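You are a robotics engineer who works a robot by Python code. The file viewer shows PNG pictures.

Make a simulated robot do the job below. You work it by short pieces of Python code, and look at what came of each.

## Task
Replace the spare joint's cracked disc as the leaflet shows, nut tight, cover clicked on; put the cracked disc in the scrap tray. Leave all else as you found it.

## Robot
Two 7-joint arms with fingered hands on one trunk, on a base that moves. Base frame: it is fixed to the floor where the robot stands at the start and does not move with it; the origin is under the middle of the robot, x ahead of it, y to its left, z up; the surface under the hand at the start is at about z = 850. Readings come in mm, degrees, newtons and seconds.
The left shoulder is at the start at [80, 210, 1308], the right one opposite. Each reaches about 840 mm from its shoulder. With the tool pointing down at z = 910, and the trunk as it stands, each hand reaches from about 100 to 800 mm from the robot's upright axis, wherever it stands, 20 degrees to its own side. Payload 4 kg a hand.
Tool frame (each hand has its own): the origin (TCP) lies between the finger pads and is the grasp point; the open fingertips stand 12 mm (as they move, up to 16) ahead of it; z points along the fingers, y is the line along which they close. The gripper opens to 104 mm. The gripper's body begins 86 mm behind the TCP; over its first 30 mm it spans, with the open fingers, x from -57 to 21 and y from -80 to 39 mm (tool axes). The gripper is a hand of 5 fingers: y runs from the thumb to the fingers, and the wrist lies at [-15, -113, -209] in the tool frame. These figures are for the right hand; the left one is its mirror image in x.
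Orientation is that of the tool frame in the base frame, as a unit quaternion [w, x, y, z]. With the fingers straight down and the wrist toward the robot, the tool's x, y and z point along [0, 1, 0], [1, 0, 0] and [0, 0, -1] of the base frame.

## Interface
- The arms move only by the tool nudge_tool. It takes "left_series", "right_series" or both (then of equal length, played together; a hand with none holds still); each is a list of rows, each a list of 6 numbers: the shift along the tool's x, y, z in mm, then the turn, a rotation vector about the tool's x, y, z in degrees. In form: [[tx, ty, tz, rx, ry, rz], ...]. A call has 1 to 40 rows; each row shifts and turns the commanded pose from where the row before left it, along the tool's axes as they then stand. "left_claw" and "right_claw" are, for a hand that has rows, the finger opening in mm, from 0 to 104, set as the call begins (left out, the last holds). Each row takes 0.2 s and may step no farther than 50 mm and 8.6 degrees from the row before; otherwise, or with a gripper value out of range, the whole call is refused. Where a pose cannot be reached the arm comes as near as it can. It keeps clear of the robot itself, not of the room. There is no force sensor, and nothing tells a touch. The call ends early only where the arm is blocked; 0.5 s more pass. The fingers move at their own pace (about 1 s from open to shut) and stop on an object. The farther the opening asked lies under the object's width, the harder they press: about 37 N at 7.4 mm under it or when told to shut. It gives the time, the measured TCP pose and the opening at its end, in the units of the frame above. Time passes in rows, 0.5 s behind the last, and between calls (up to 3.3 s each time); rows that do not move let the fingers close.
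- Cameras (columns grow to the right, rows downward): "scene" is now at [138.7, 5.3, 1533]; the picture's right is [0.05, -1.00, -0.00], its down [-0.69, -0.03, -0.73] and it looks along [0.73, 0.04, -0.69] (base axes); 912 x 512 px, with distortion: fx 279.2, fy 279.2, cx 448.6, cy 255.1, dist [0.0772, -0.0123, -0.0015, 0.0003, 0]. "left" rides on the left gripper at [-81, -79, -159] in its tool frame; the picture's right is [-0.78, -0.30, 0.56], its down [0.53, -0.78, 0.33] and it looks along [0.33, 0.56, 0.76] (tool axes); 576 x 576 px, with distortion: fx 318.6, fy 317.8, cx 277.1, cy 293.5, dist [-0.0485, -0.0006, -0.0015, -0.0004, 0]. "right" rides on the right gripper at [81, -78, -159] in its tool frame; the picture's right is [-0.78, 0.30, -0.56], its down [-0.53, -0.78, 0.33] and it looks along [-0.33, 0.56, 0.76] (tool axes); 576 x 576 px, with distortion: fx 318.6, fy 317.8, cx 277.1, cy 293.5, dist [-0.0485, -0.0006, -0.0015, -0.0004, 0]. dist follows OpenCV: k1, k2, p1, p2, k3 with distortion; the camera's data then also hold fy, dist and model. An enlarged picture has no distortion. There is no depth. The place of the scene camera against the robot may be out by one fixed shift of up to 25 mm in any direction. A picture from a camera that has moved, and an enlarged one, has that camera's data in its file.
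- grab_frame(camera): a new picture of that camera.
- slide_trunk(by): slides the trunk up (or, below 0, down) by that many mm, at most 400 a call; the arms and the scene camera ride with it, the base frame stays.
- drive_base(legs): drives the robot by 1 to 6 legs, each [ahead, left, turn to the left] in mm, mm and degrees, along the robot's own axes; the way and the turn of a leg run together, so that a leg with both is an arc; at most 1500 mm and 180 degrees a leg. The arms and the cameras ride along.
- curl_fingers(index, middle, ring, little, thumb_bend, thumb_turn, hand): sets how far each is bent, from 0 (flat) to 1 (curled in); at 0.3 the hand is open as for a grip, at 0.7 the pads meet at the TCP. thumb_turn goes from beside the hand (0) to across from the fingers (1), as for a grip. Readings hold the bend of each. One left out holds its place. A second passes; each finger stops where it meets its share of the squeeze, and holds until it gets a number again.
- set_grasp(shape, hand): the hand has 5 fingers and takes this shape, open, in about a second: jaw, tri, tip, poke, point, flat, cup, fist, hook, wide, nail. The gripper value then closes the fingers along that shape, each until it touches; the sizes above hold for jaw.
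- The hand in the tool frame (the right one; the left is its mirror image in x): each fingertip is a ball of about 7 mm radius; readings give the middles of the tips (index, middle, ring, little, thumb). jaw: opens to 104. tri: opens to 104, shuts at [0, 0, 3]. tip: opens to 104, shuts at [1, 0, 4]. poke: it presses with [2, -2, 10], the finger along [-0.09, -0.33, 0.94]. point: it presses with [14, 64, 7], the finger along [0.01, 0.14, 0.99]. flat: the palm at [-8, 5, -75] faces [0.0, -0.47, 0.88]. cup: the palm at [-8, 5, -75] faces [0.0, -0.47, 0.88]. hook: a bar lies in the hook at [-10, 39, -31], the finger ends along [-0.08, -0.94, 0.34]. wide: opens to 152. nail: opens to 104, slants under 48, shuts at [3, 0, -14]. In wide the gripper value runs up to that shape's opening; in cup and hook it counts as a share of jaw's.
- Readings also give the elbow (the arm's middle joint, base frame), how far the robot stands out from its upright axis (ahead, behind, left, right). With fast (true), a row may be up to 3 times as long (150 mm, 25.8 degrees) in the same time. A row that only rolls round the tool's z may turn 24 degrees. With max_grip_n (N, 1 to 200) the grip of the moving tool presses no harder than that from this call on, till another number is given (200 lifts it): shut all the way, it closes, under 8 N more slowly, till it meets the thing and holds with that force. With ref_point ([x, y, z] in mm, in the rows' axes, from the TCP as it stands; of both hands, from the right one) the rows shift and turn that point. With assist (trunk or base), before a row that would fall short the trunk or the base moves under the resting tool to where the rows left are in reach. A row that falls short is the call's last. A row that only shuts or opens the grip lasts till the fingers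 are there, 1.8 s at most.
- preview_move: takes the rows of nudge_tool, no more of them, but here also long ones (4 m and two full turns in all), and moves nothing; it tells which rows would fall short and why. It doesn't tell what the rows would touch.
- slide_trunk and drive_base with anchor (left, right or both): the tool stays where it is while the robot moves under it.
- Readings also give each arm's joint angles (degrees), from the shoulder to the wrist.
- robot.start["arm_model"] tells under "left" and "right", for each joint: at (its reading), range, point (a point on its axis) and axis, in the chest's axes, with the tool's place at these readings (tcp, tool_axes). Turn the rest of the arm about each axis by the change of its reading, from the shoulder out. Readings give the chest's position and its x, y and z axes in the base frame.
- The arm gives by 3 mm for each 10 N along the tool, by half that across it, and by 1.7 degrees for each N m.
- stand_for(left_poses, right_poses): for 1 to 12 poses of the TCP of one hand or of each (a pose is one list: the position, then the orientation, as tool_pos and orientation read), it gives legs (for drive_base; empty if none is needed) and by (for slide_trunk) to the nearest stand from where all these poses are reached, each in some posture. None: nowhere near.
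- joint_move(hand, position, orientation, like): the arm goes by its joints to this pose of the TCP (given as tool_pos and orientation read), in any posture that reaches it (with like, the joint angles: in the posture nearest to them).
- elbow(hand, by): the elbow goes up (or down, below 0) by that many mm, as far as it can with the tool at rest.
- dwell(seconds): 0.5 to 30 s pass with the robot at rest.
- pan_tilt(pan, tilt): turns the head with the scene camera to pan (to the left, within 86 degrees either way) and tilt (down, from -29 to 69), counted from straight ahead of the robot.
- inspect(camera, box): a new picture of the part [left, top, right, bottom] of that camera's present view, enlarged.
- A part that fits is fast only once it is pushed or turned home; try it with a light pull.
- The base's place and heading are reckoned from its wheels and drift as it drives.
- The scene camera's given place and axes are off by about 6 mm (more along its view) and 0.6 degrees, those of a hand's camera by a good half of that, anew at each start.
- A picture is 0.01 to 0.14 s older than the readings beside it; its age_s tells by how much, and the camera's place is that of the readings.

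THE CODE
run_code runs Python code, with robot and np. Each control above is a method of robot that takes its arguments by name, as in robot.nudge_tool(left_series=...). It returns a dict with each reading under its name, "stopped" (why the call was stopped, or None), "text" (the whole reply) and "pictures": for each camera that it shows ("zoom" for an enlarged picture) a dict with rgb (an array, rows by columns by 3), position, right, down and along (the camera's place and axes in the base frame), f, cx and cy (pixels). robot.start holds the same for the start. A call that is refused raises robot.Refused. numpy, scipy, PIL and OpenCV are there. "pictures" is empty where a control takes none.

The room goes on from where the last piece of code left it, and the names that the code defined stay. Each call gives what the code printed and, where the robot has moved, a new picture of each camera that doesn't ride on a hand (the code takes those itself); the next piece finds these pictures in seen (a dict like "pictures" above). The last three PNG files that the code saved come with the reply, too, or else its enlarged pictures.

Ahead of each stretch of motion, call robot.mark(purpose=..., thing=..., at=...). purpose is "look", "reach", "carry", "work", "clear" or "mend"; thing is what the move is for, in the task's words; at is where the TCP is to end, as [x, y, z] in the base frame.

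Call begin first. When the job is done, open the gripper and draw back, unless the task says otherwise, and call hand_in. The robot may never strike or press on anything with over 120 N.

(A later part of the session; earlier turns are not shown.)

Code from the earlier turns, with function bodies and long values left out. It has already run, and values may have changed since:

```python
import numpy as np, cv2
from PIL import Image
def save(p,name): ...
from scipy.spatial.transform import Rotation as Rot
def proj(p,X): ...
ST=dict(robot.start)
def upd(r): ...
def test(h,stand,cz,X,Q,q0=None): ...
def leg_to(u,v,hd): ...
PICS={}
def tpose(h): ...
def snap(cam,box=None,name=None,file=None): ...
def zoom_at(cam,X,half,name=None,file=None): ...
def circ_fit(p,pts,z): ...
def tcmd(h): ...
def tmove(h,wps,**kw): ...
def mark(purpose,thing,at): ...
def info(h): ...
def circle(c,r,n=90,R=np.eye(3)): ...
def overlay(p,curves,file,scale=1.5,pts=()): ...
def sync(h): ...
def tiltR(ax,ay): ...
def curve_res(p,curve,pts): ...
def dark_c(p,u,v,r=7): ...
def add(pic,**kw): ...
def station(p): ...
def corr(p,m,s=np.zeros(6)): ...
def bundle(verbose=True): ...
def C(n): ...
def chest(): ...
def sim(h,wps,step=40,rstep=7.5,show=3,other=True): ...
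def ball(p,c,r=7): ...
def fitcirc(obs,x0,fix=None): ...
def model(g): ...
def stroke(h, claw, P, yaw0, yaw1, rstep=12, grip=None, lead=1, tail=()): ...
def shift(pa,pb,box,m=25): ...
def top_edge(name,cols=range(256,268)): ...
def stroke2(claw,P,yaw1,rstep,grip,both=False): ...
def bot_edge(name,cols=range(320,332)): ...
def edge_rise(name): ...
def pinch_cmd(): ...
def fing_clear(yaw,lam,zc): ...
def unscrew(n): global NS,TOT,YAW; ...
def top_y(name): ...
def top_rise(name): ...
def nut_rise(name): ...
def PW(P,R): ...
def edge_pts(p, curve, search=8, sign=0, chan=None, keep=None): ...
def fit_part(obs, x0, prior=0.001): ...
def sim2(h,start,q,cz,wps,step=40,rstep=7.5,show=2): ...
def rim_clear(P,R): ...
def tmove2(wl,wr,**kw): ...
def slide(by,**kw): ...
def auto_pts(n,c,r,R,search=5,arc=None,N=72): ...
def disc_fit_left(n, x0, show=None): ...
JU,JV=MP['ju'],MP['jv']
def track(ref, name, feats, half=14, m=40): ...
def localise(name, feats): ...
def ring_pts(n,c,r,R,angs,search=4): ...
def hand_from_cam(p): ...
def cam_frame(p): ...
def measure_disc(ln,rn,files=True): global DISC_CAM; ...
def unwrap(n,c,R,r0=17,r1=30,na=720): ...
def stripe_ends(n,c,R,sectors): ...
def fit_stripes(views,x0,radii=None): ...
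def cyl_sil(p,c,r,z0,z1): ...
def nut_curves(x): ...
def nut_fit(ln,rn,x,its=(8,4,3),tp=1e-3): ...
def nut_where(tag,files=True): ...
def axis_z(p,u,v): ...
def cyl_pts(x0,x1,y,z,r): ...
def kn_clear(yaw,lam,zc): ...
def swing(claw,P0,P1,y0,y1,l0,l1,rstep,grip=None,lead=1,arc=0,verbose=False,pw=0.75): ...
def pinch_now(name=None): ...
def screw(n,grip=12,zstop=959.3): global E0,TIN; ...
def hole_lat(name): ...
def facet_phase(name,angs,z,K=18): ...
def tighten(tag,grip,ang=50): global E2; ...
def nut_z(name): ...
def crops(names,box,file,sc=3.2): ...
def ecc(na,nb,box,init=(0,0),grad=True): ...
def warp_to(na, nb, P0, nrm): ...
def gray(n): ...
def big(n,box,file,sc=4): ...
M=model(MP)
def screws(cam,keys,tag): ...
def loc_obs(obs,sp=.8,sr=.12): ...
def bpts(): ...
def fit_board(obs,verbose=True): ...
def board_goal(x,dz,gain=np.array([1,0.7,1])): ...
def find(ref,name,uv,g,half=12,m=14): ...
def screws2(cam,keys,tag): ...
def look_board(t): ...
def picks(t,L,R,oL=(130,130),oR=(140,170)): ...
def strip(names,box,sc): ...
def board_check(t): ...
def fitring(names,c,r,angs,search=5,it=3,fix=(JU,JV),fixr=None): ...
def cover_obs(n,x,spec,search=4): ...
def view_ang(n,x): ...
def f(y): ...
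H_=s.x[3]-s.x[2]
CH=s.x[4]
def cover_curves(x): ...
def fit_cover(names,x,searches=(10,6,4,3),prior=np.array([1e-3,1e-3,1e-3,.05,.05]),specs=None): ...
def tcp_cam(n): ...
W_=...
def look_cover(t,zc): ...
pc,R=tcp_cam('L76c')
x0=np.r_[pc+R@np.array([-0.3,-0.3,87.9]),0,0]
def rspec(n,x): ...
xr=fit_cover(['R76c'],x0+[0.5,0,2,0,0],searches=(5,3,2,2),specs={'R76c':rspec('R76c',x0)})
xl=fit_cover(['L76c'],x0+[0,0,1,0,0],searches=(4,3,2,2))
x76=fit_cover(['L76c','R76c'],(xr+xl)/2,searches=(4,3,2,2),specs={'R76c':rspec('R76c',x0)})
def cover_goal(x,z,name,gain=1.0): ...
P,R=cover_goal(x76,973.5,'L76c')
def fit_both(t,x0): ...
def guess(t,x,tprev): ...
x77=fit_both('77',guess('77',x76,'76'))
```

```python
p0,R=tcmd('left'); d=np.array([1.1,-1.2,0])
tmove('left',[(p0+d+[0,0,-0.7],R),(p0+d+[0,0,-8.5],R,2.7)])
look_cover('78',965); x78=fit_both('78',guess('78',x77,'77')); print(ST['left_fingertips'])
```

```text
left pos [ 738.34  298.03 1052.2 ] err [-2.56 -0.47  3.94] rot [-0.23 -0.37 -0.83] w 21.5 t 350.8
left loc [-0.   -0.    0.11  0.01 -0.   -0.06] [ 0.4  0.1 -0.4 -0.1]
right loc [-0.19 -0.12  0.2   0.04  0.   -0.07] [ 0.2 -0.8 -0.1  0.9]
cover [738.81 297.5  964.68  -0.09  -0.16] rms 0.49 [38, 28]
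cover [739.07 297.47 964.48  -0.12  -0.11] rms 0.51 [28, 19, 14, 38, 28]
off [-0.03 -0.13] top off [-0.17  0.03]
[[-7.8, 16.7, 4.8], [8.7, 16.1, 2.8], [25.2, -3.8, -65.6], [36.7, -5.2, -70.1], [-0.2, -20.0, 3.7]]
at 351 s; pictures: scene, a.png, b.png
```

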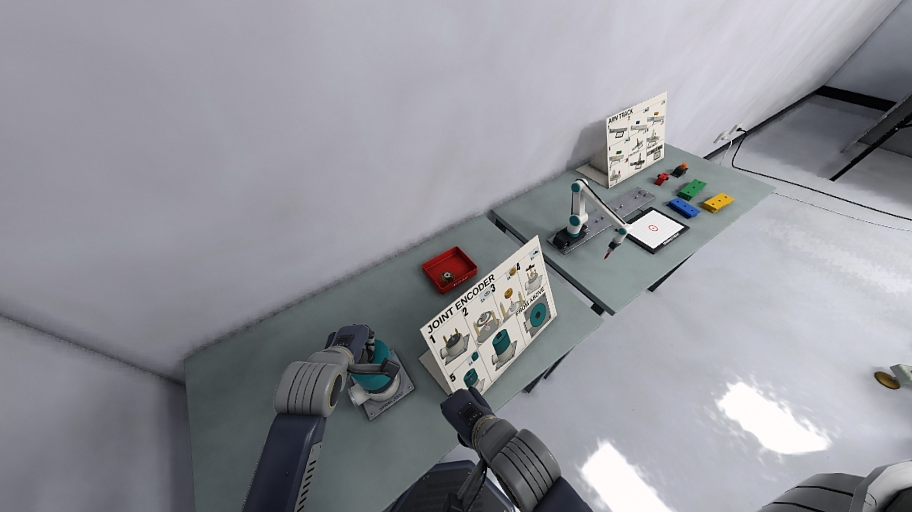

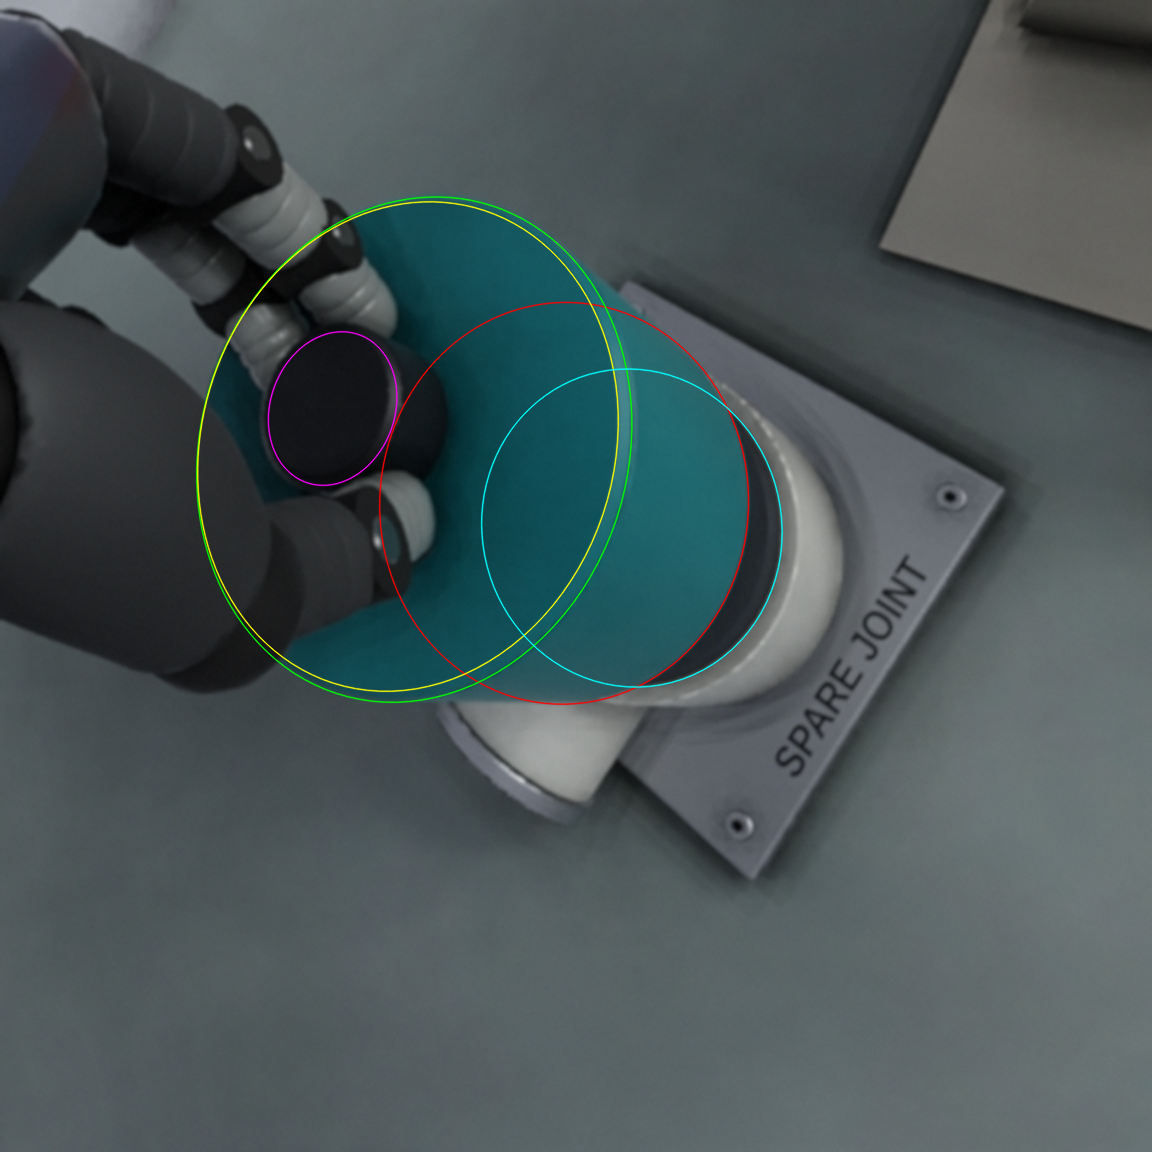

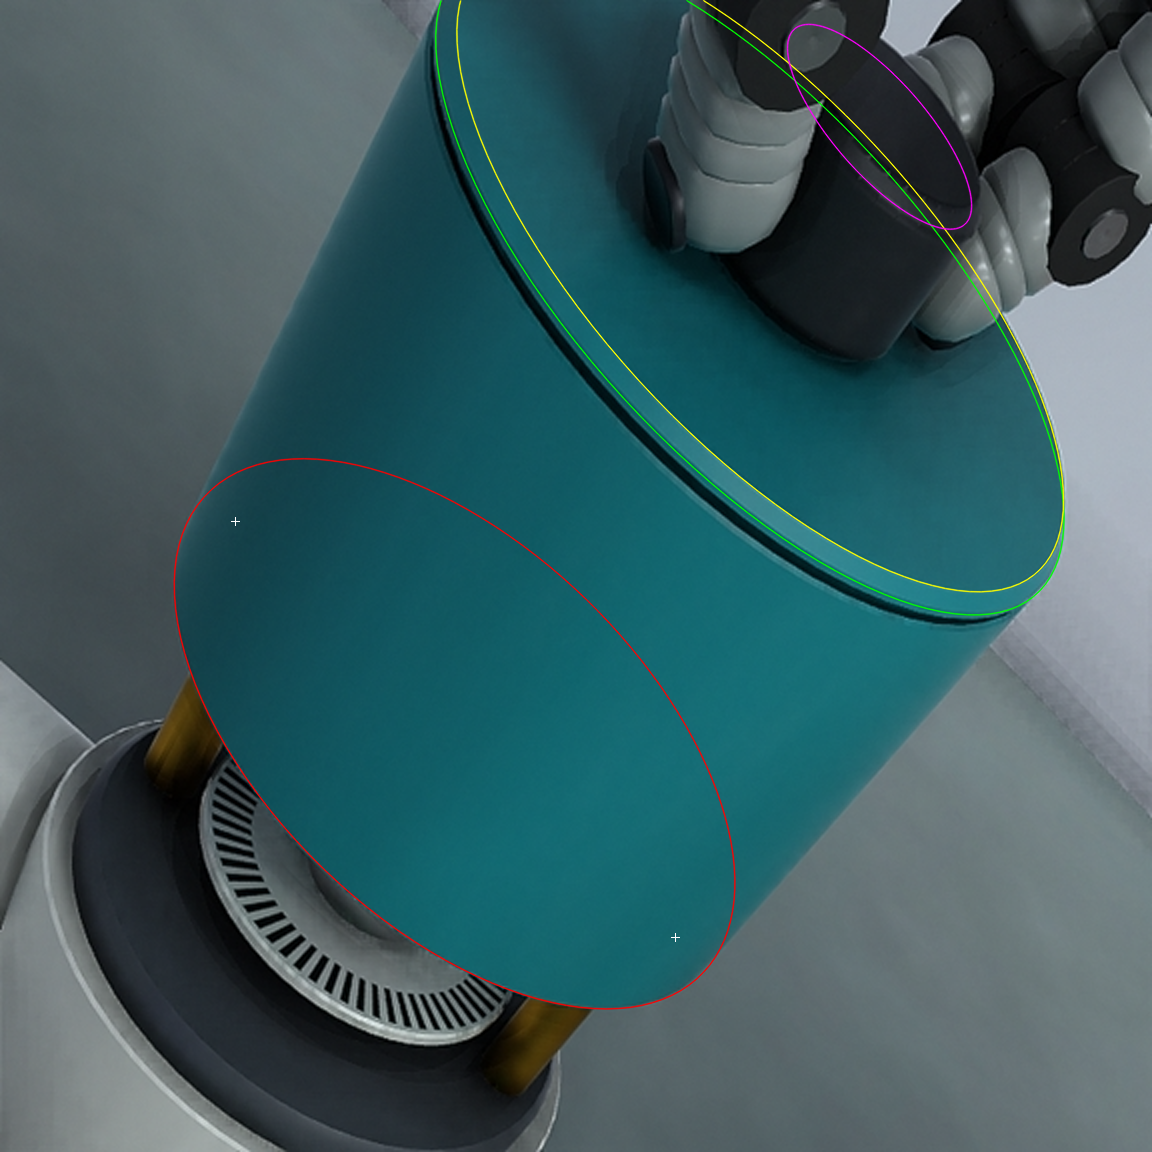

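```python
p0,R=tcmd('left')
tmove('left',[(p0+[0,0,-32],R,8),(p0+[0,0,-41],R,4.5)])
look_cover('79',924); x79=fit_both('79',guess('79',x78,'78')); print(ST['left_fingertips'])
```

```text
left pos [ 739.51  297.52 1013.2 ] err [-1.39 -0.97  5.94] rot [-0.23 -0.37 -0.83] w 21.5 t 352.2
left loc [ 0.01 -0.02 -0.39 -0.    0.01 -0.06] [ 0.1  0.5 -0.1 -0.4]
right loc [-0.21 -0.16  0.19  0.03  0.01 -0.07] [ 0.2 -0.8 -0.1  0.9]
cover [739.77 297.4  924.66  -0.01  -0.2 ] rms 0.37 [38, 28]
cover [740.06 297.38 924.4   -0.04  -0.15] rms 0.42 [25, 20, 14, 39, 28]
off [ 0.96 -0.22] top off [ 0.76 -0.17]
[[-7.8, 16.7, 4.8], [8.7, 16.1, 2.8], [25.2, -3.8, -65.6], [36.7, -5.2, -70.1], [-0.2, -20.0, 3.7]]
at 352 s; pictures: scene, a.png, b.png
```

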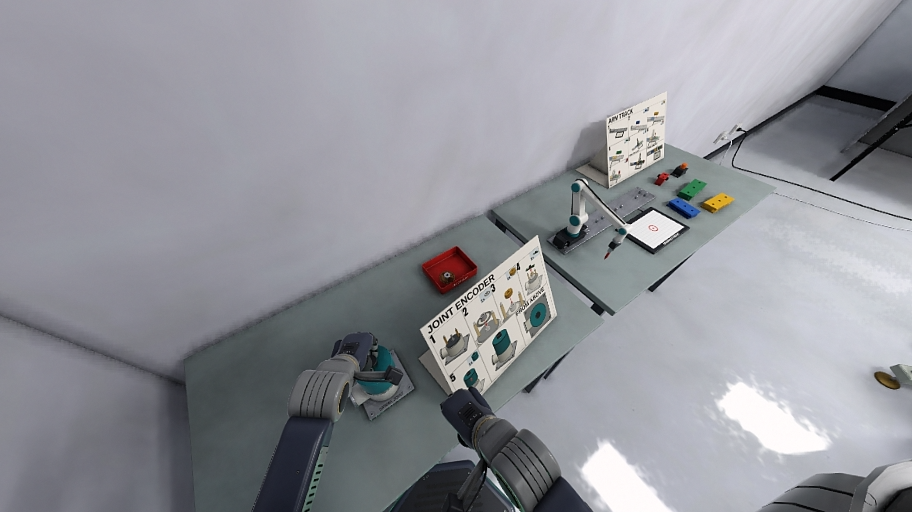

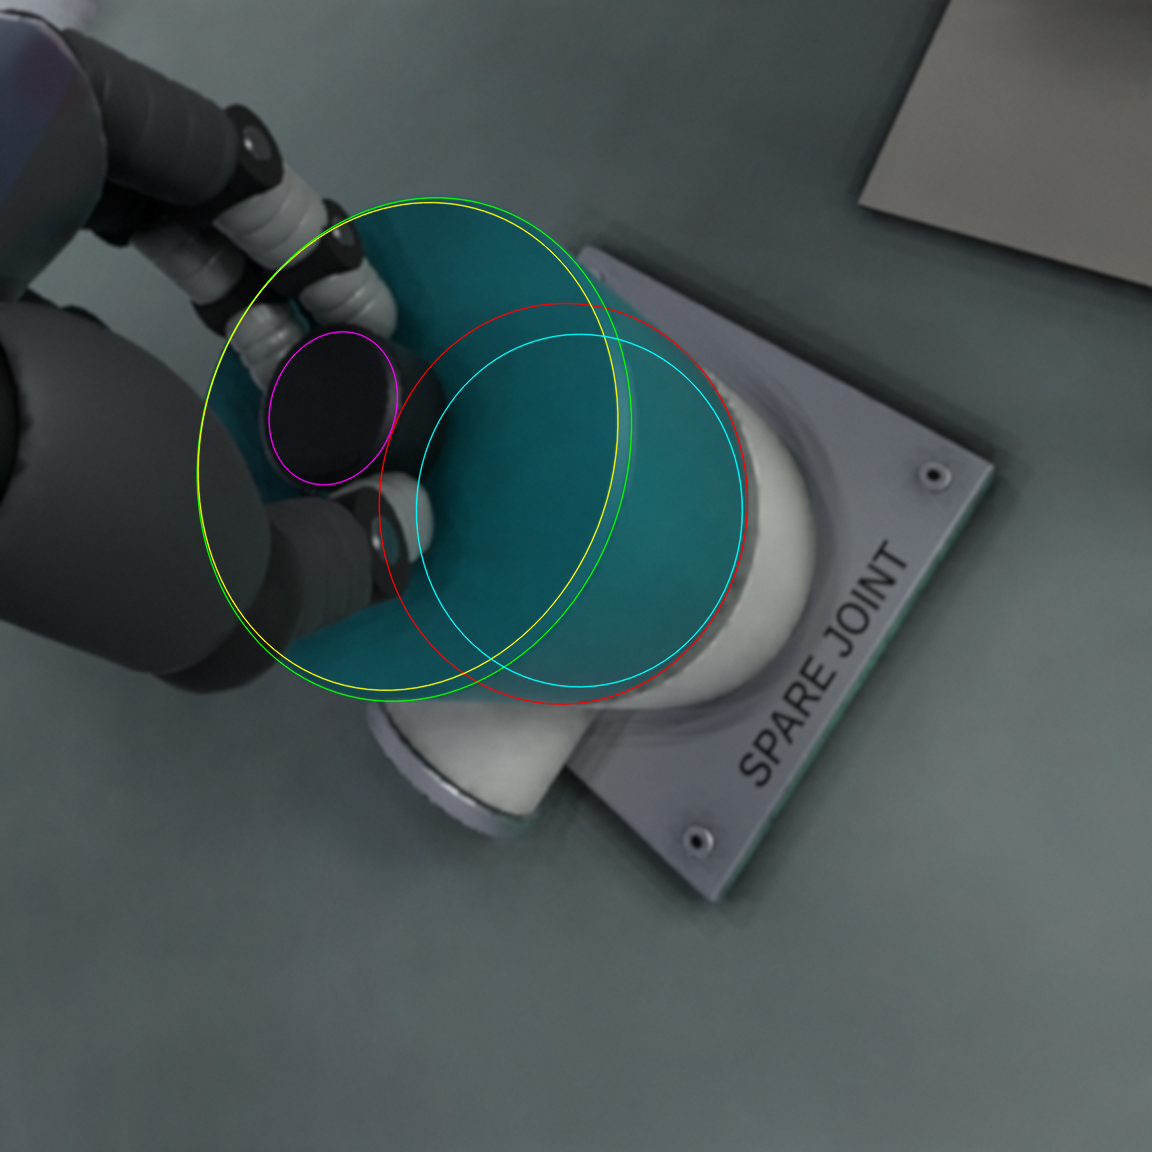

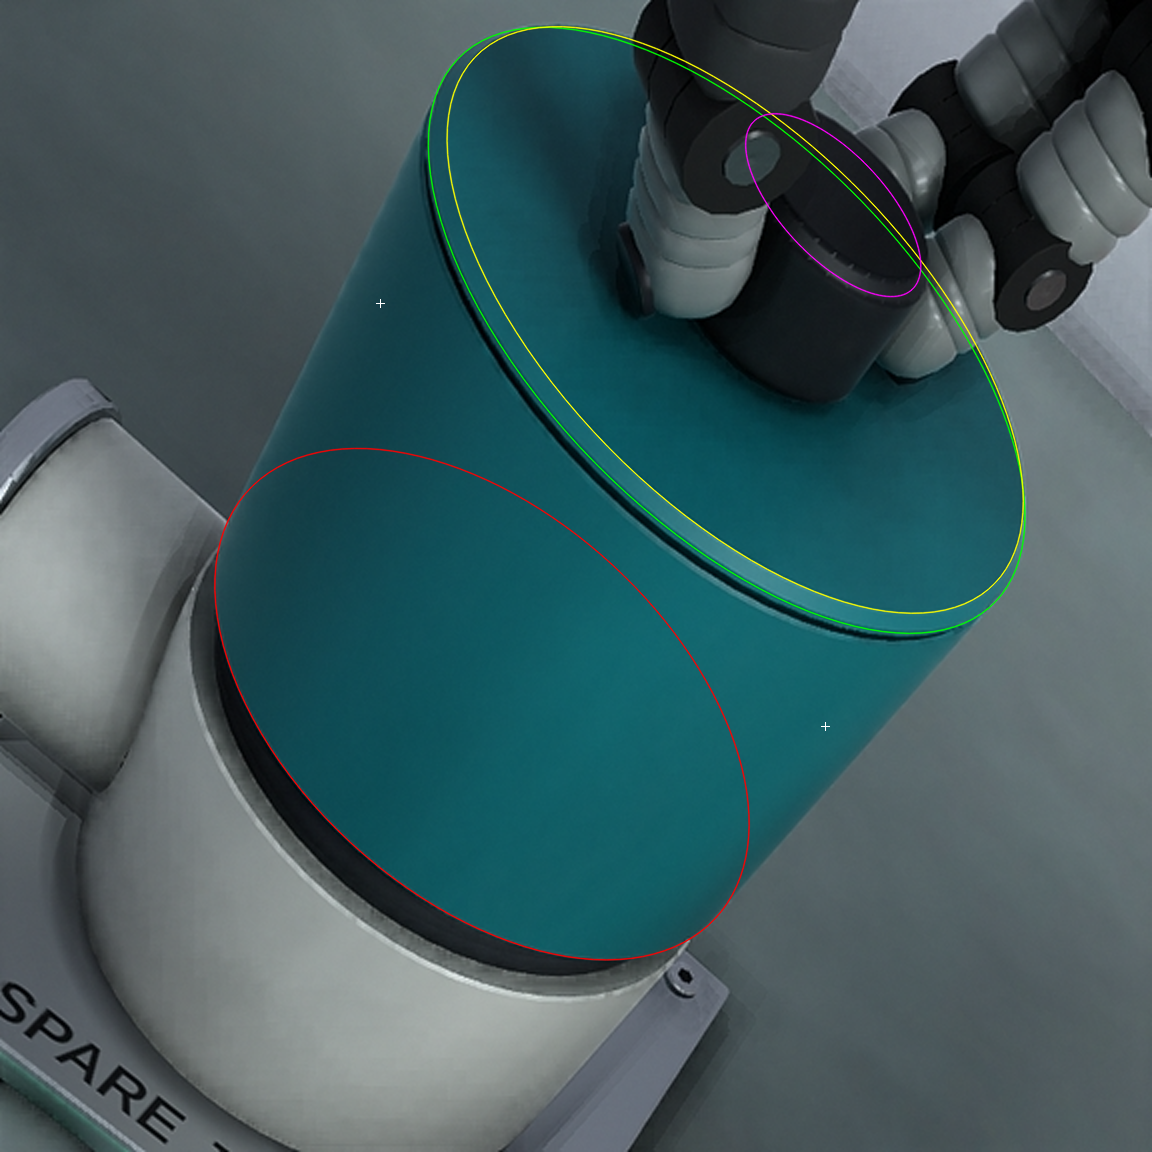

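```python
p0,R=tcmd('left'); d=np.array([-0.7,0.2,0]); Z_SEAT=p0[2]-(x79[2]-913.7); print(Z_SEAT)
mark('work','cover',(JU,JV,1001.5))
tmove('left',[(p0+d+[0,0,-2.5],R),(p0+d+[0,0,-15],R,2.5)])
look_cover('80',924); g=guess('80',x79,'79'); print(g); g[2]=max(g[2],914); x80=fit_both('80',g); print(ST['left_fingertips'])
zoom_at('right',np.array([JU-35,JV,916.]),48,'R80s','c.png')
```

```text
996.5589560525173
left pos [ 738.3   298.66 1001.1 ] err [-1.89 -0.03  8.84] rot [-0.33 -0.61 -0.83] w 22.1 t 353.7
left loc [ 0.15  0.28 -0.52  0.04 -0.01 -0.07] [ 0.1  0.7 -0.1 -0.6]
right loc [ 0.42  0.08  0.46  0.08 -0.1  -0.08] [ 0.6 -0.9 -0.5  0.8]
[739.76 296.75 913.71  -0.13  -0.39]
cover [741.28 298.07 914.68   0.49  -3.68] rms 0.87 [37, 30]
cover [741.58 297.91 914.32   0.6   -3.54] rms 0.86 [1, 8, 14, 37, 30]
off [2.48 0.31] top off [-2.16 -0.47]
[[-7.8, 16.7, 4.8], [8.7, 16.1, 2.8], [25.2, -3.8, -65.6], [36.7, -5.2, -70.1], [-0.2, -20.0, 3.7]]
at 354 s; pictures: scene, a.png, b.png, c.png
```

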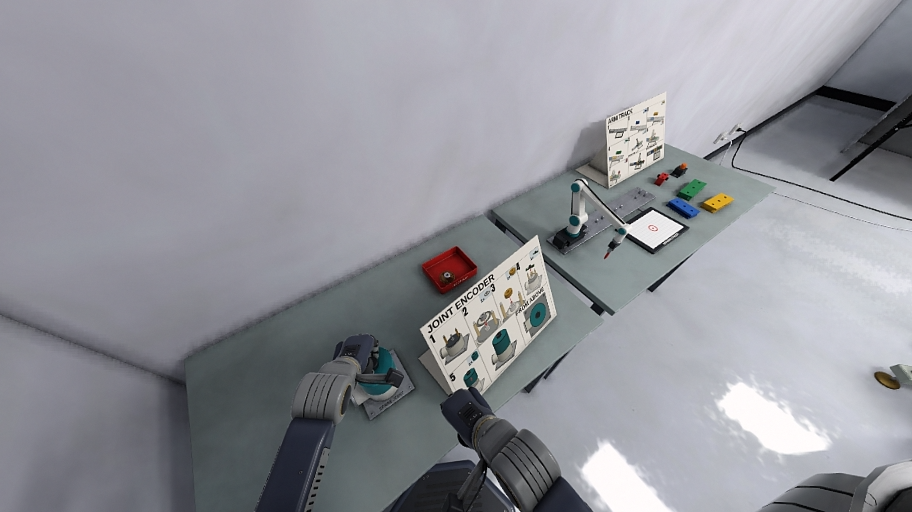

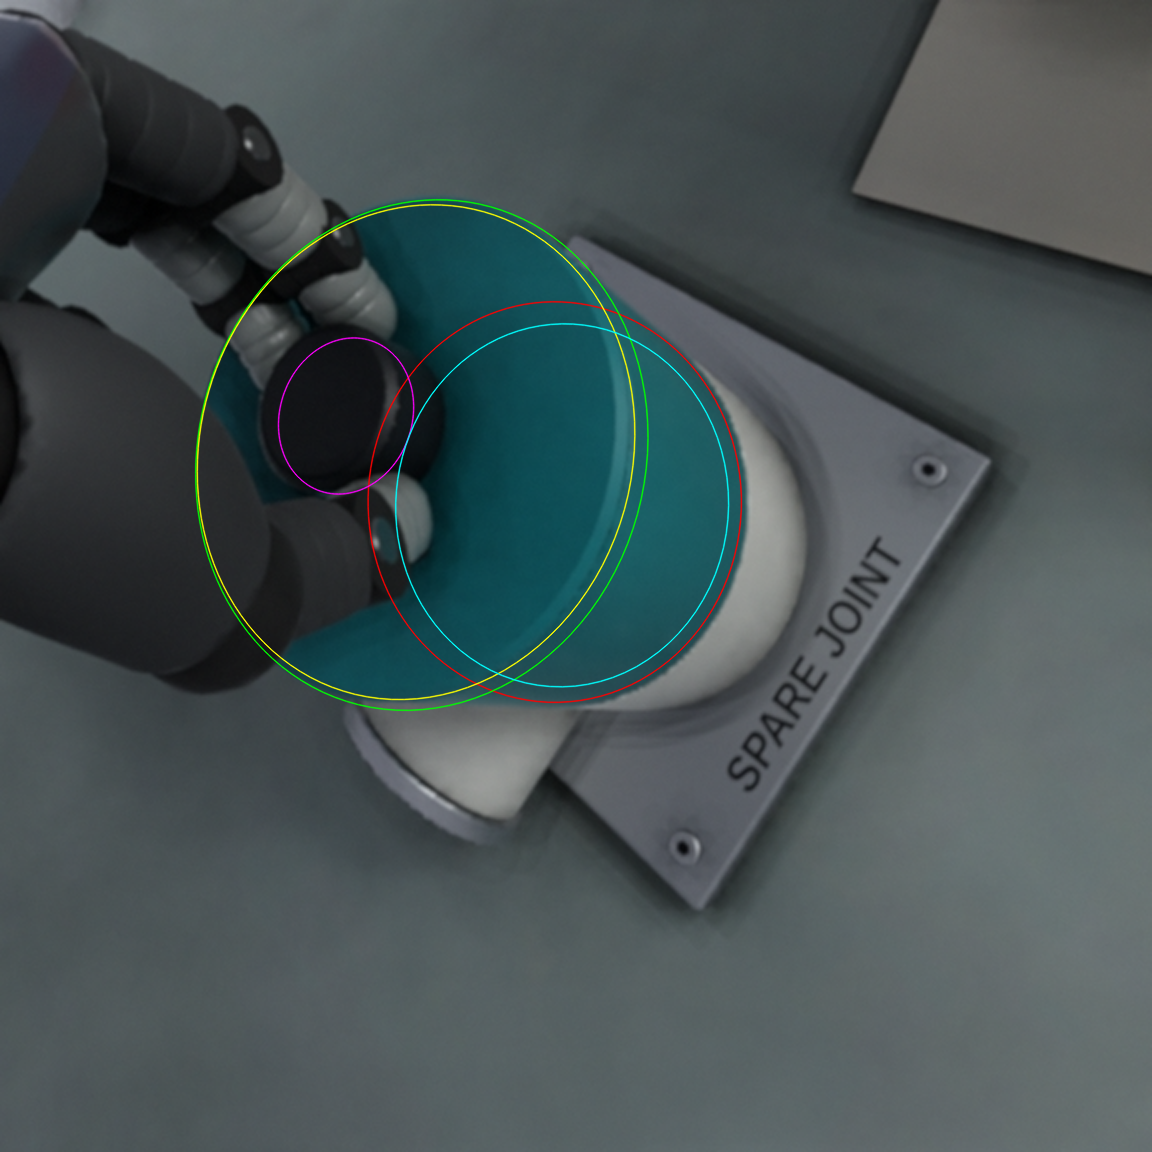

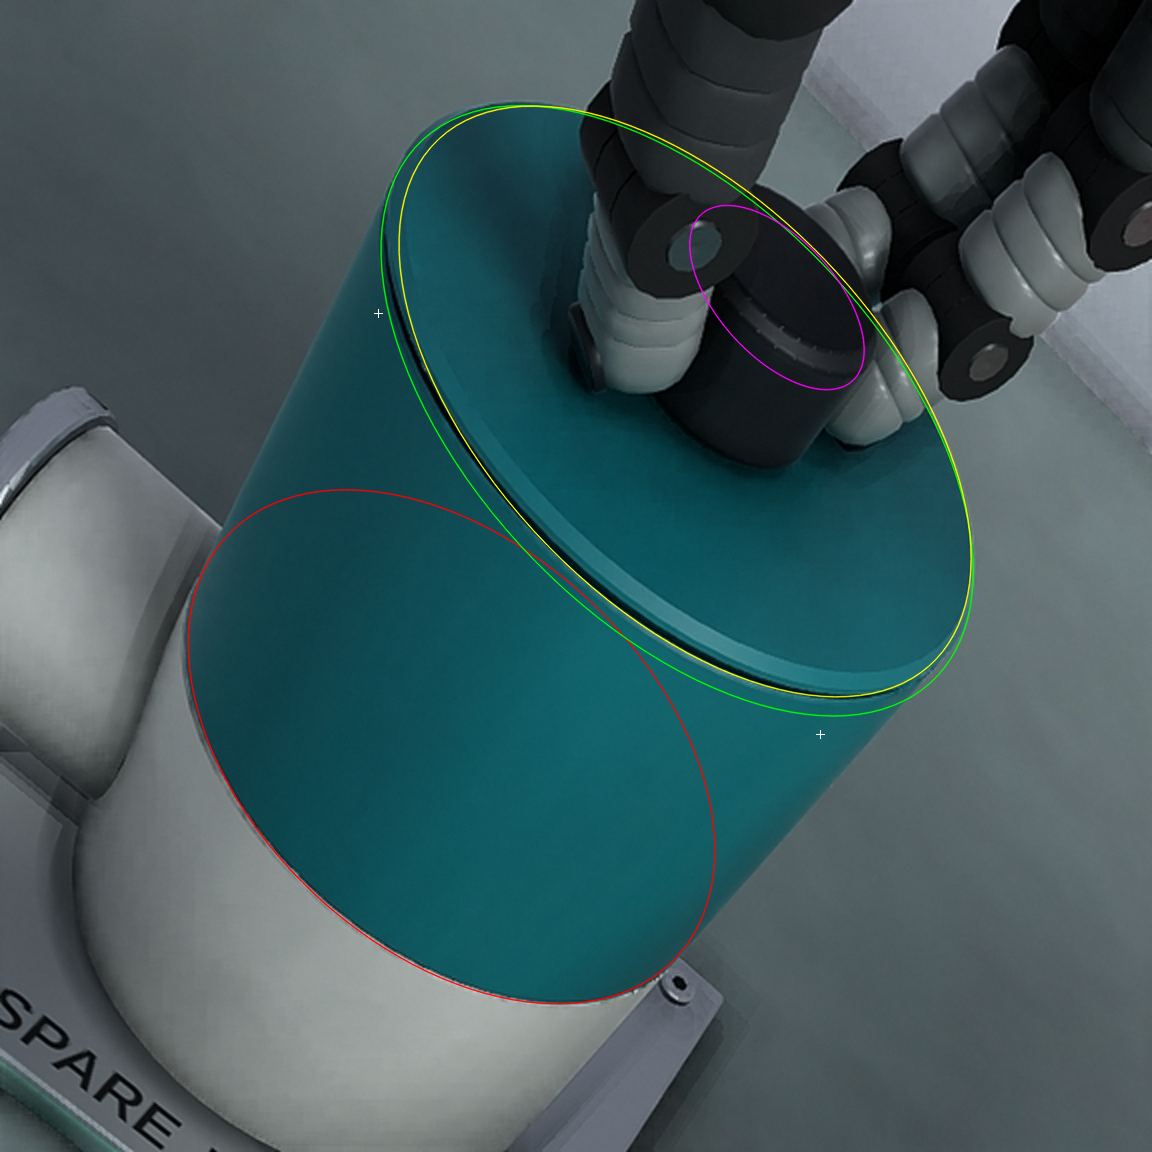

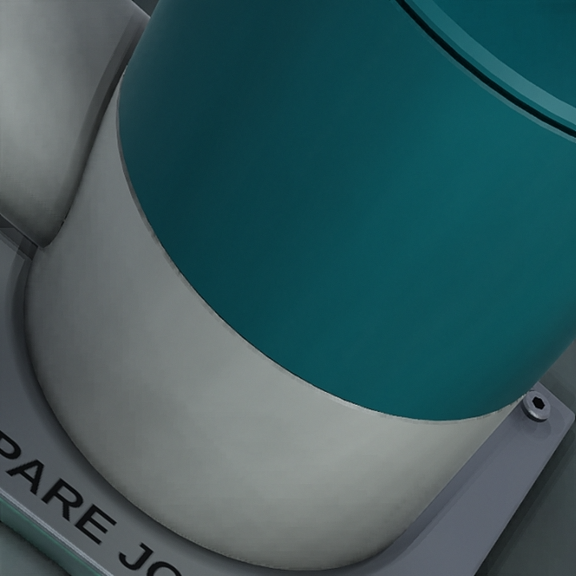

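```python
def fit_seated(t):
    L,Rn='L%sc'%t,'R%sc'%t; x0=np.array([JU,JV,913.7,0,0])
    x=fit_cover([L,Rn],x0,searches=(3,2.5,2),specs={Rn:rspec(Rn,x0)})
    overlay(C(Rn),cover_curves(x),'b.png',2); return x
x80=fit_seated('80')
p0,R=tcmd('left')
tmove('left',[(p0+[0,0,-6],R,2)])
look_cover('81',924); x81=fit_seated('81'); print(ST['left_fingertips'], tcp_cam('L80c')[0], tcp_cam('L81c')[0])
zoom_at('right',np.array([JU-35,JV,916.]),48,'R81s','c.png')
```

```text
cover [739.41 297.64 914.41  -0.1   -0.02] rms 0.53 [29, 20, 13, 37, 30]
left pos [ 738.23  298.31 1001.  ] err [-1.97 -0.39 14.74] rot [-0.5  -0.76 -0.83] w 22.5 t 354.5
left loc [ 0.11  0.36 -0.48  0.05 -0.   -0.07] [ 0.2  0.7 -0.2 -0.5]
right loc [-0.05  0.24  0.03  0.08  0.   -0.04] [ 0.4 -0.7 -0.5  0.7]
cover [739.31 297.66 914.63   0.02  -0.  ] rms 0.53 [29, 20, 13, 37, 29]
[[-7.8, 16.7, 4.8], [8.7, 16.1, 2.8], [25.2, -3.8, -65.6], [36.7, -5.2, -70.1], [-0.2, -20.0, 3.7]] [ 739.    297.38 1002.09] [ 739.24  296.51 1002.  ]
at 355 s; pictures: scene, b.png, c.png
```

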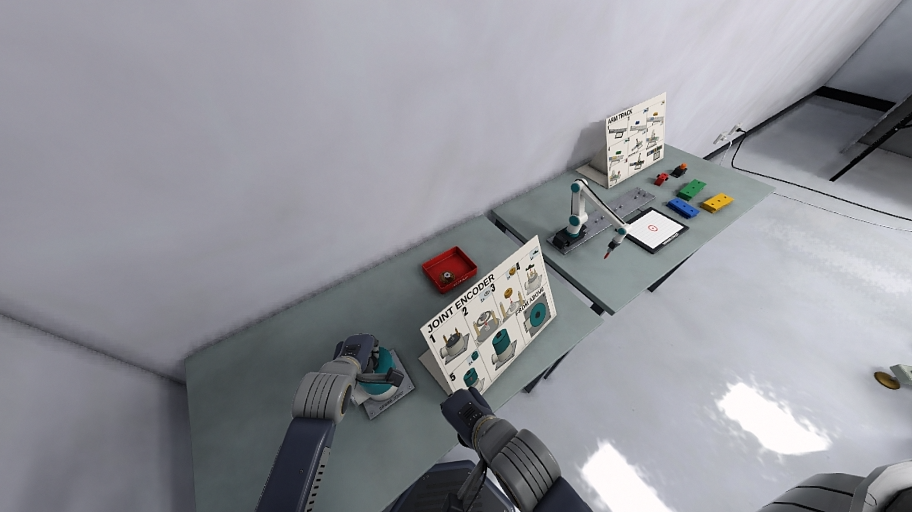

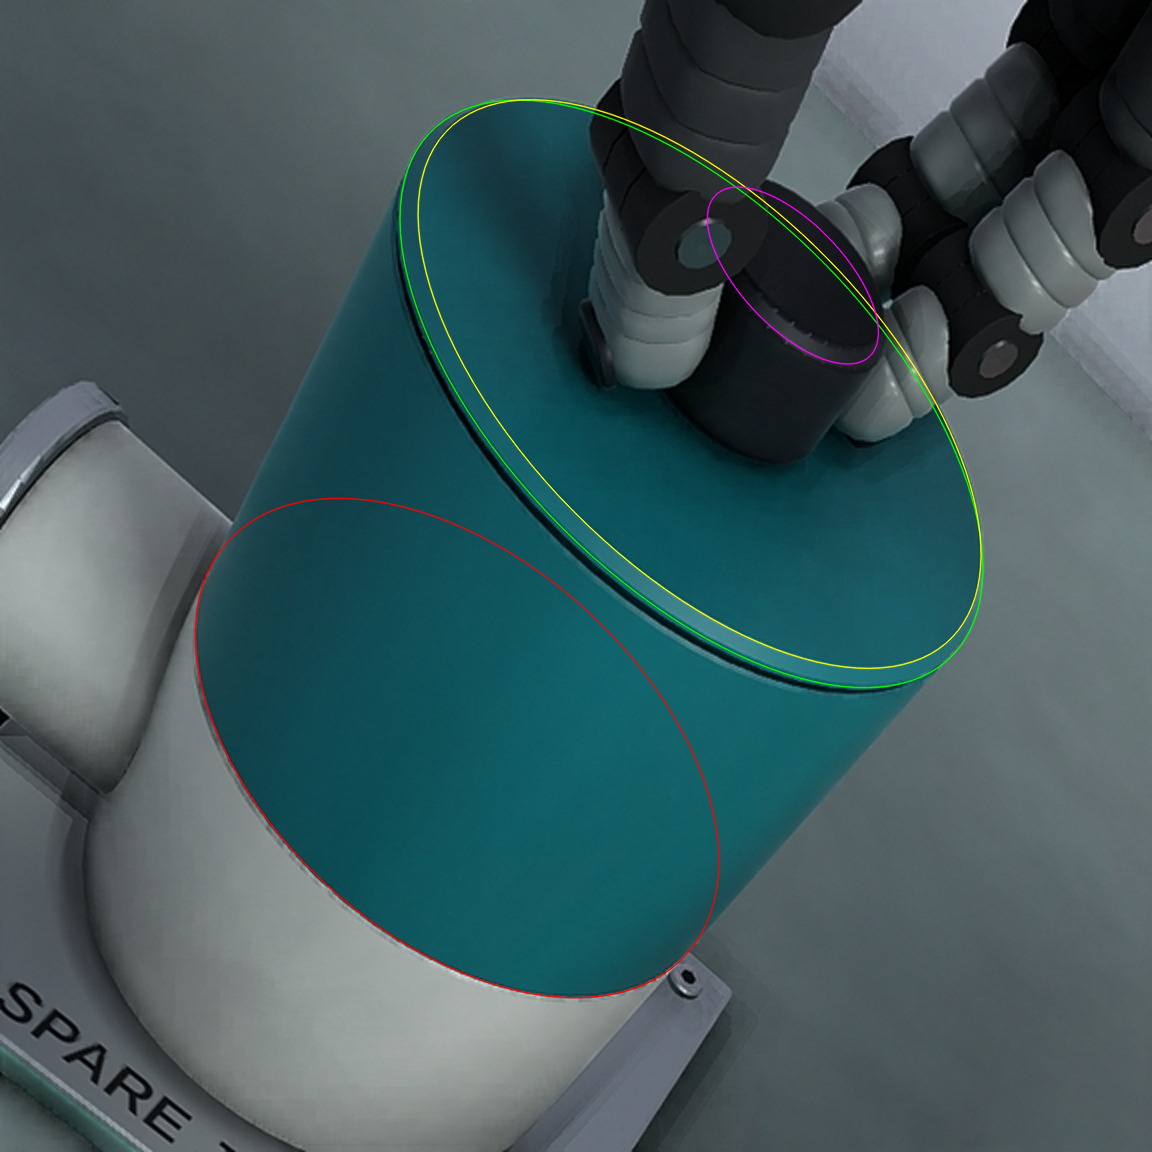

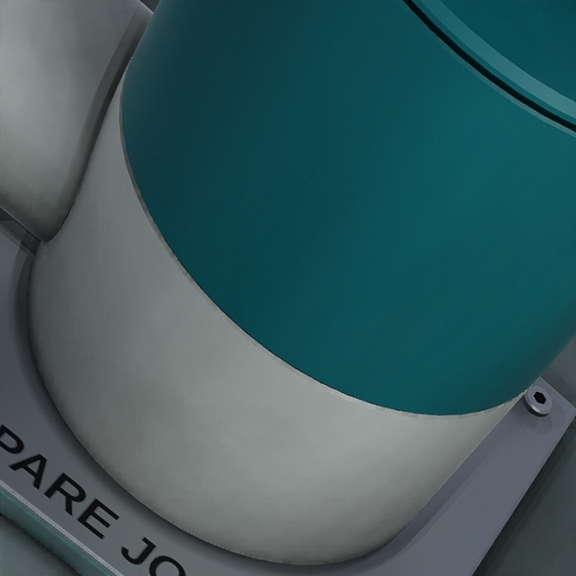

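```python
p0,R=tcmd('left')
mark('work','cover',(JU,JV,1003))
tmove('left',[(np.r_[p0[:2],996.0],R,5),(np.r_[p0[:2],999.2],R,1.6)])
look_cover('82',924); x82=fit_seated('82'); print(ST['left_fingertips'], tcp_cam('L82c')[0])
zoom_at('right',np.array([JU-35,JV,916.]),48,'R82s')
Image.fromarray(np.hstack([np.asarray(PICS[n]['rgb']).astype(np.uint8) for n in ['R81s','R82s']])).resize((1920,960),Image.BICUBIC).save('c.png')
```

```text
left pos [ 738.63  296.75 1002.5 ] err [-1.57 -1.95  3.3 ] rot [-0.15 -0.29 -0.72] w 21.7 t 355.8
left loc [-0.23 -0.    0.12  0.02  0.02 -0.07] [ 0.4  0.1 -0.4 -0.1]
right loc [ 0.22 -0.21  0.06  0.03 -0.03 -0.1 ] [ 0.7 -0.6 -0.6  0.7]
cover [739.43 297.82 914.41   0.     0.04] rms 0.71 [29, 20, 14, 37, 28]
[[-7.8, 16.7, 4.8], [8.9, 17.2, 3.7], [25.2, -3.8, -65.6], [36.7, -5.2, -70.1], [-0.2, -20.0, 3.7]] [ 739.88  297.62 1001.88]
at 356 s; pictures: scene, b.png, c.png
```

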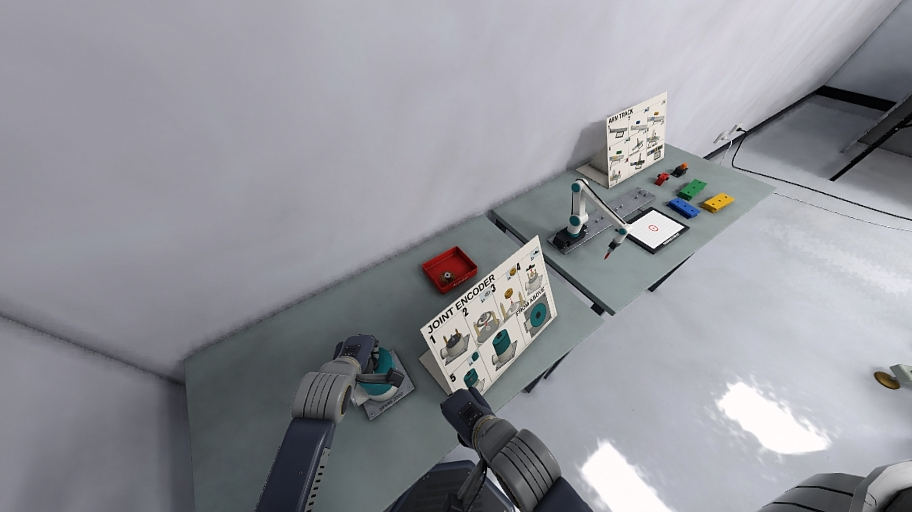

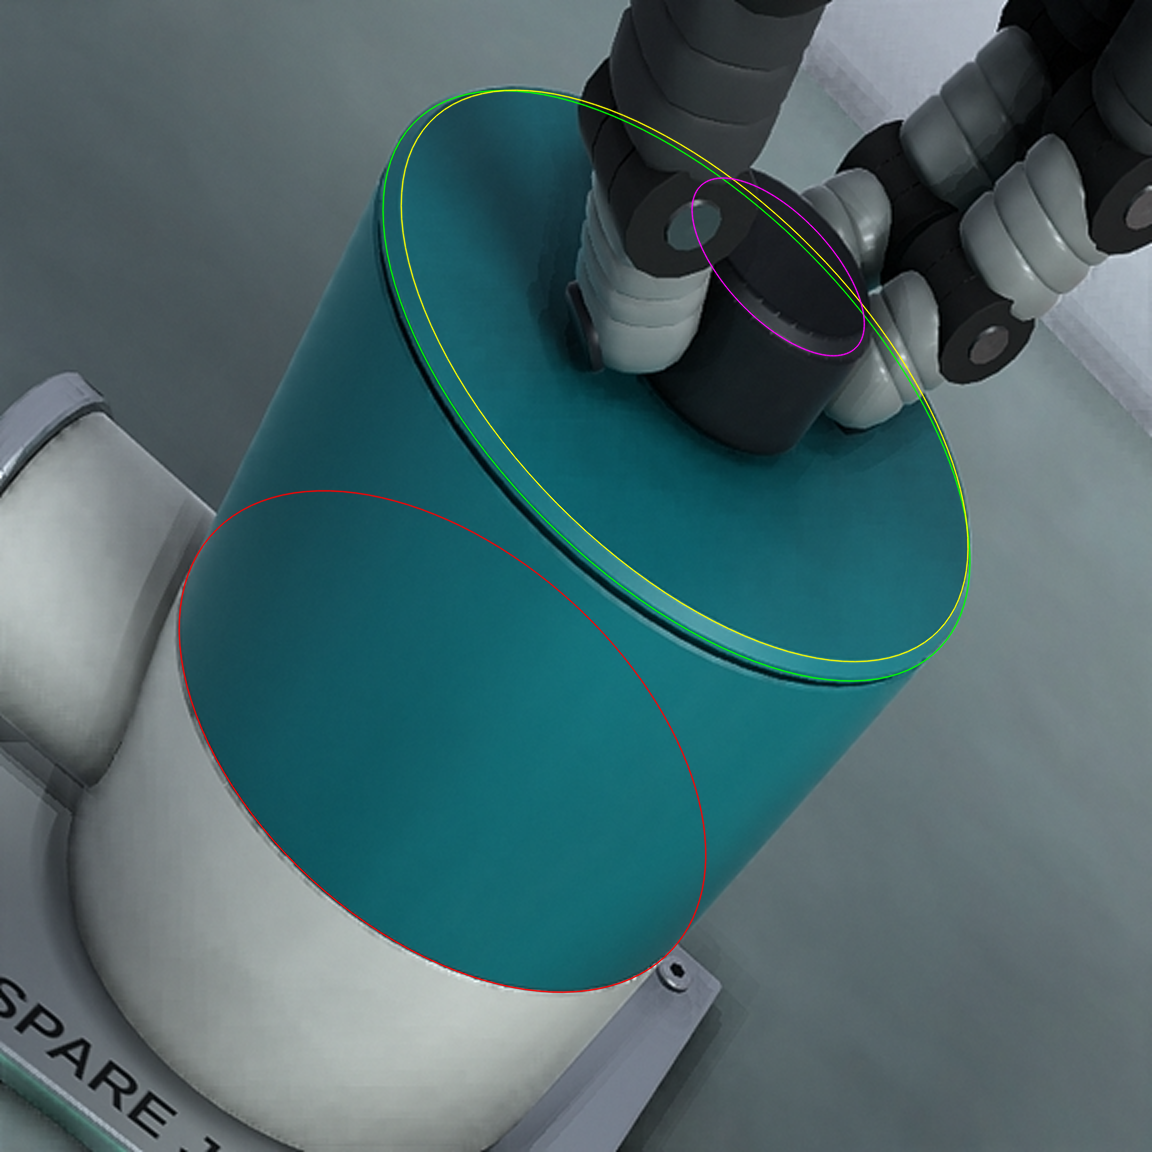

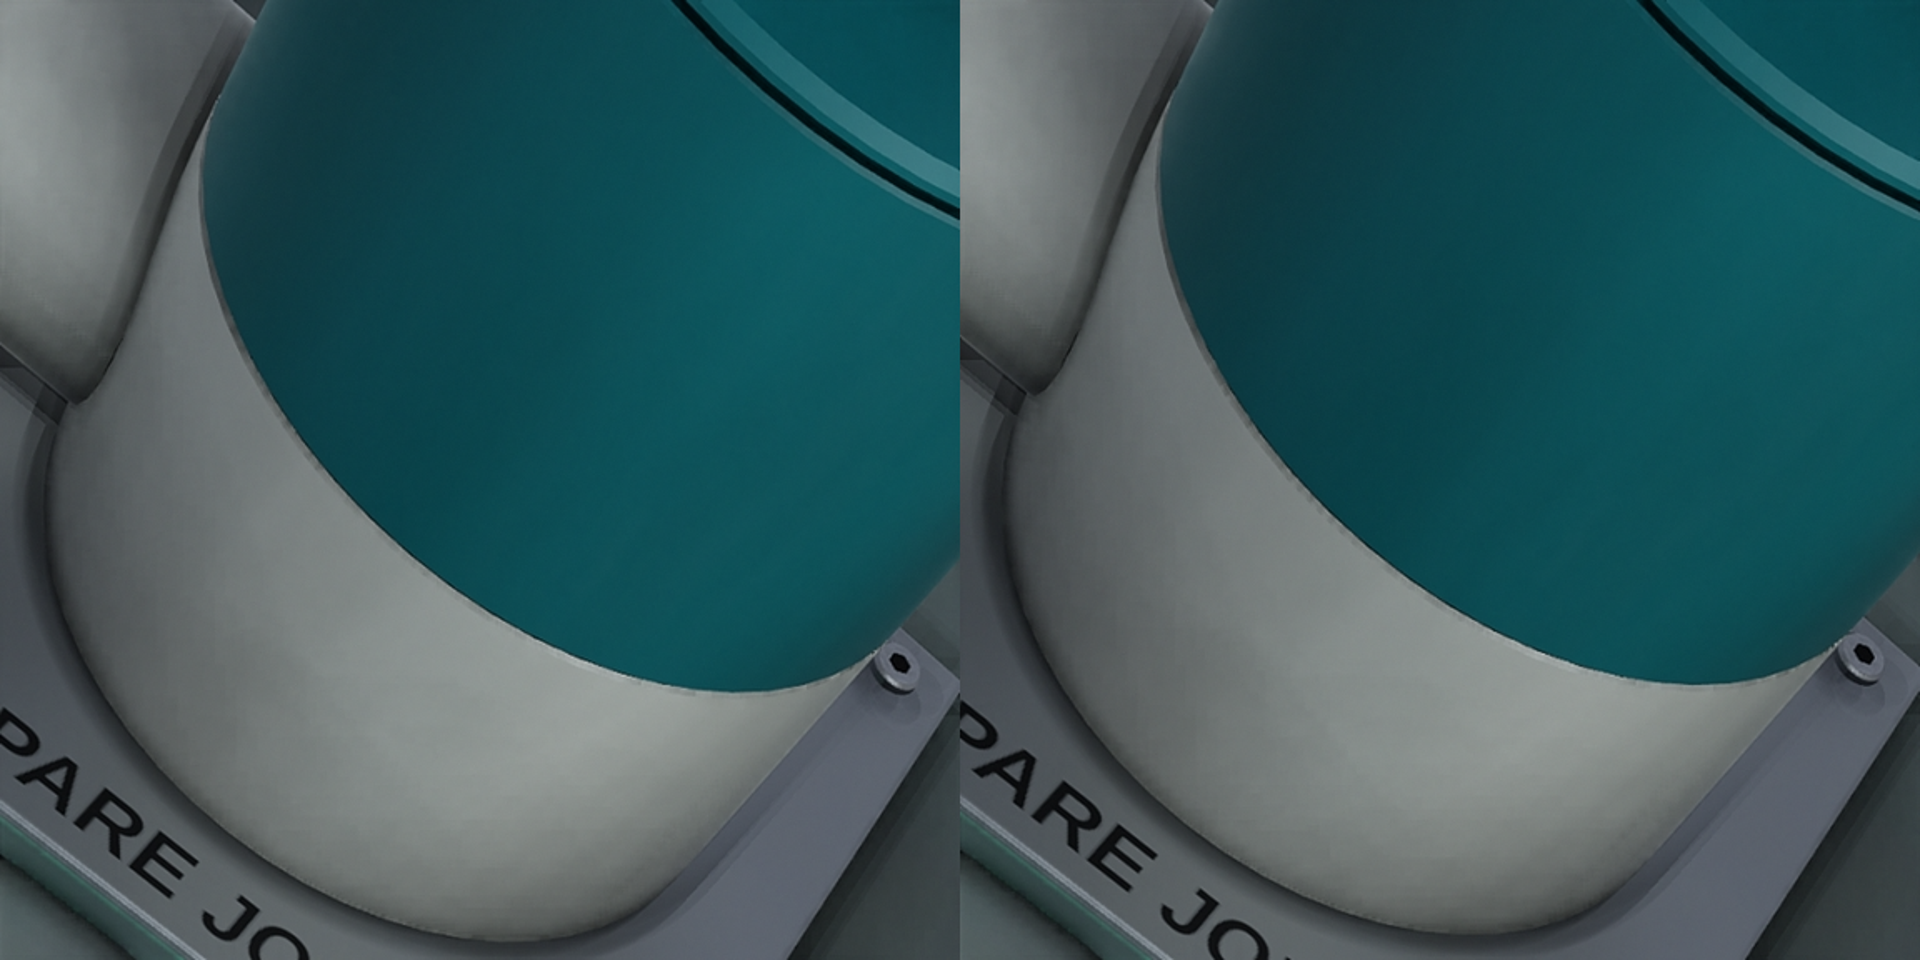

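```python
for a,b in(('R81c','R82c'),('R80c','R82c')):
    o={}
    for k,bx in dict(side=(5,185,75,260),screw=(325,470,370,505),text=(5,485,90,560),rimL=(200,45,270,110),rimR=(400,300,490,350),knob=(345,195,410,238),thumb=(325,90,378,152),finger=(470,150,525,205)).items():
        d,s=shift(PICS[a],PICS[b],bx,18); o[k]=d; print(a,k,np.round(d,2),round(s,2))
zp=proj(C('R82c'),[JU,JV,991.])[0]-proj(C('R82c'),[JU,JV,990.])[0]; print('px/mm',zp)
def rel(n):
    d1,s1=shift(PICS['R82c'],PICS[n],(340,190,402,234),70); d2,s2=shift(PICS['R82c'],PICS[n],(320,82,372,142),70); d3,s3=shift(PICS['R82c'],PICS[n],(462,142,520,196),70)
    print(n,'hand above knob relative to now, mm: thumb',round((d2-d1)@zp/(zp@zp),2),'finger',round((d3-d1)@zp/(zp@zp),2),round(s1,2),round(s2,2),round(s3,2))
for n in['R79c','R80c','R81c']: rel(n)
for n in['L78c','L79c','L80c','L81c','L82c']:
    print(n,[np.round(shift(PICS['L79c'],PICS[n],bx,8)[0],2) for bx in((128,170,200,245),(170,90,280,135),(170,320,260,358))])
print(proj(C('L82c'),[JU,JV,1007.])[0]-proj(C('L82c'),[JU,JV,1008.])[0])
```

```text
R81c side [-5.   -7.81] 0.89
R81c screw [-5.67 -3.42] 0.9
R81c text [-5.   -0.69] 0.54
R81c rimL [-7.9  -5.77] 0.99
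R81c rimR [-6.8  -3.33] 0.95
R81c knob [-7.29 -3.94] 0.98
R81c thumb [-5.39 -9.02] 0.97
R81c finger [-4.71 -6.82] 0.99
R80c side [-2.99 -7.1 ] 0.99
R80c screw [-1.01 -6.43] 0.91
R80c text [-2.86 -5.89] 0.98
R80c rimL [-2.38 -7.96] 0.99
R80c rimR [-1.9  -6.08] 0.98
R80c knob [-1.99 -6.59] 0.96
R80c thumb [ -0.88 -10.28] 0.94
R80c finger [ 0.64 -8.82] 0.99
px/mm [ 1.96 -2.89]
R79c hand above knob relative to now, mm: thumb 1.6 finger 0.37 0.98 0.89 0.94
R80c hand above knob relative to now, mm: thumb -1.29 finger -0.87 0.97 0.96 0.98
R81c hand above knob relative to now, mm: thumb -1.48 finger -1.06 0.98 0.97 0.98
L78c [array([ 0.21, -0.23]), array([0.02, 0.04]), array([ 8.  , -1.08])]
L79c [array([-0.02, -0.02]), array([ 0.04, -0.04]), array([0.  , 0.02])]
L80c [array([-1.18,  0.17]), array([-0.11,  0.16]), array([-8.  ,  1.03])]
L81c [array([-2. ,  0.9]), array([-0.2 ,  0.56]), array([-8.  ,  1.54])]
L82c [array([-0.25,  0.42]), array([-0.34,  0.46]), array([-8.  ,  0.51])]
[1.6  0.61]
at 356 s; pictures: none, as the robot has not moved
```

```python
p0,R=tcmd('left')
mark('clear','cover',(700,380,1075))
z_before=C('L82c')['position'].copy()
r=upd(robot.nudge_tool(left_series=[[0]*6],left_claw=56)); print(tpose('left')[0],ST['left_width'])
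look_cover('83',924); x83=fit_seated('83')
print('hand sprang by',C('L83c')['position']-z_before, PICS['L83c']['position']-PICS['L82c']['position'])
for k,bx in dict(knob=(128,170,200,245),rim=(170,90,280,135),screwR=(445,215,485,255),screwL=(322,405,362,445)).items(): print(k,shift(PICS['L82c'],PICS['L83c'],bx,12))
print('px per mm hand up at knob',proj(C('L82c'),[JU,JV,1007.])[0]-proj(C('L82c'),[JU,JV,1008.])[0])
save(PICS['L83c'],'a.png')
```

```text
[ 738.08  298.14 1005.1 ] 55.1
left loc [ 0.26  0.65  0.23  0.1  -0.04 -0.06] [ 0.3  0.2 -0.5 -0.1]
right loc [-0.2   0.01 -0.04  0.09  0.03 -0.11] [ 0.7 -1.1 -0.8  1.2]
cover [739.28 297.88 914.65  -0.09   0.  ] rms 0.55 [29, 20, 10, 37, 32]
hand sprang by [-1.45 -0.12  1.51] [-1.95 -0.77  1.4 ]
knob (array([0.18, 2.61]), 0.6683729887008667)
rim (array([11.06,  0.86]), 0.8531387448310852)
screwR (array([-1.38,  1.13]), 0.9805335402488708)
screwL (array([-0.56,  0.04]), 0.9772379398345947)
px per mm hand up at knob [1.6  0.61]
at 358 s; pictures: scene, b.png, a.png
```

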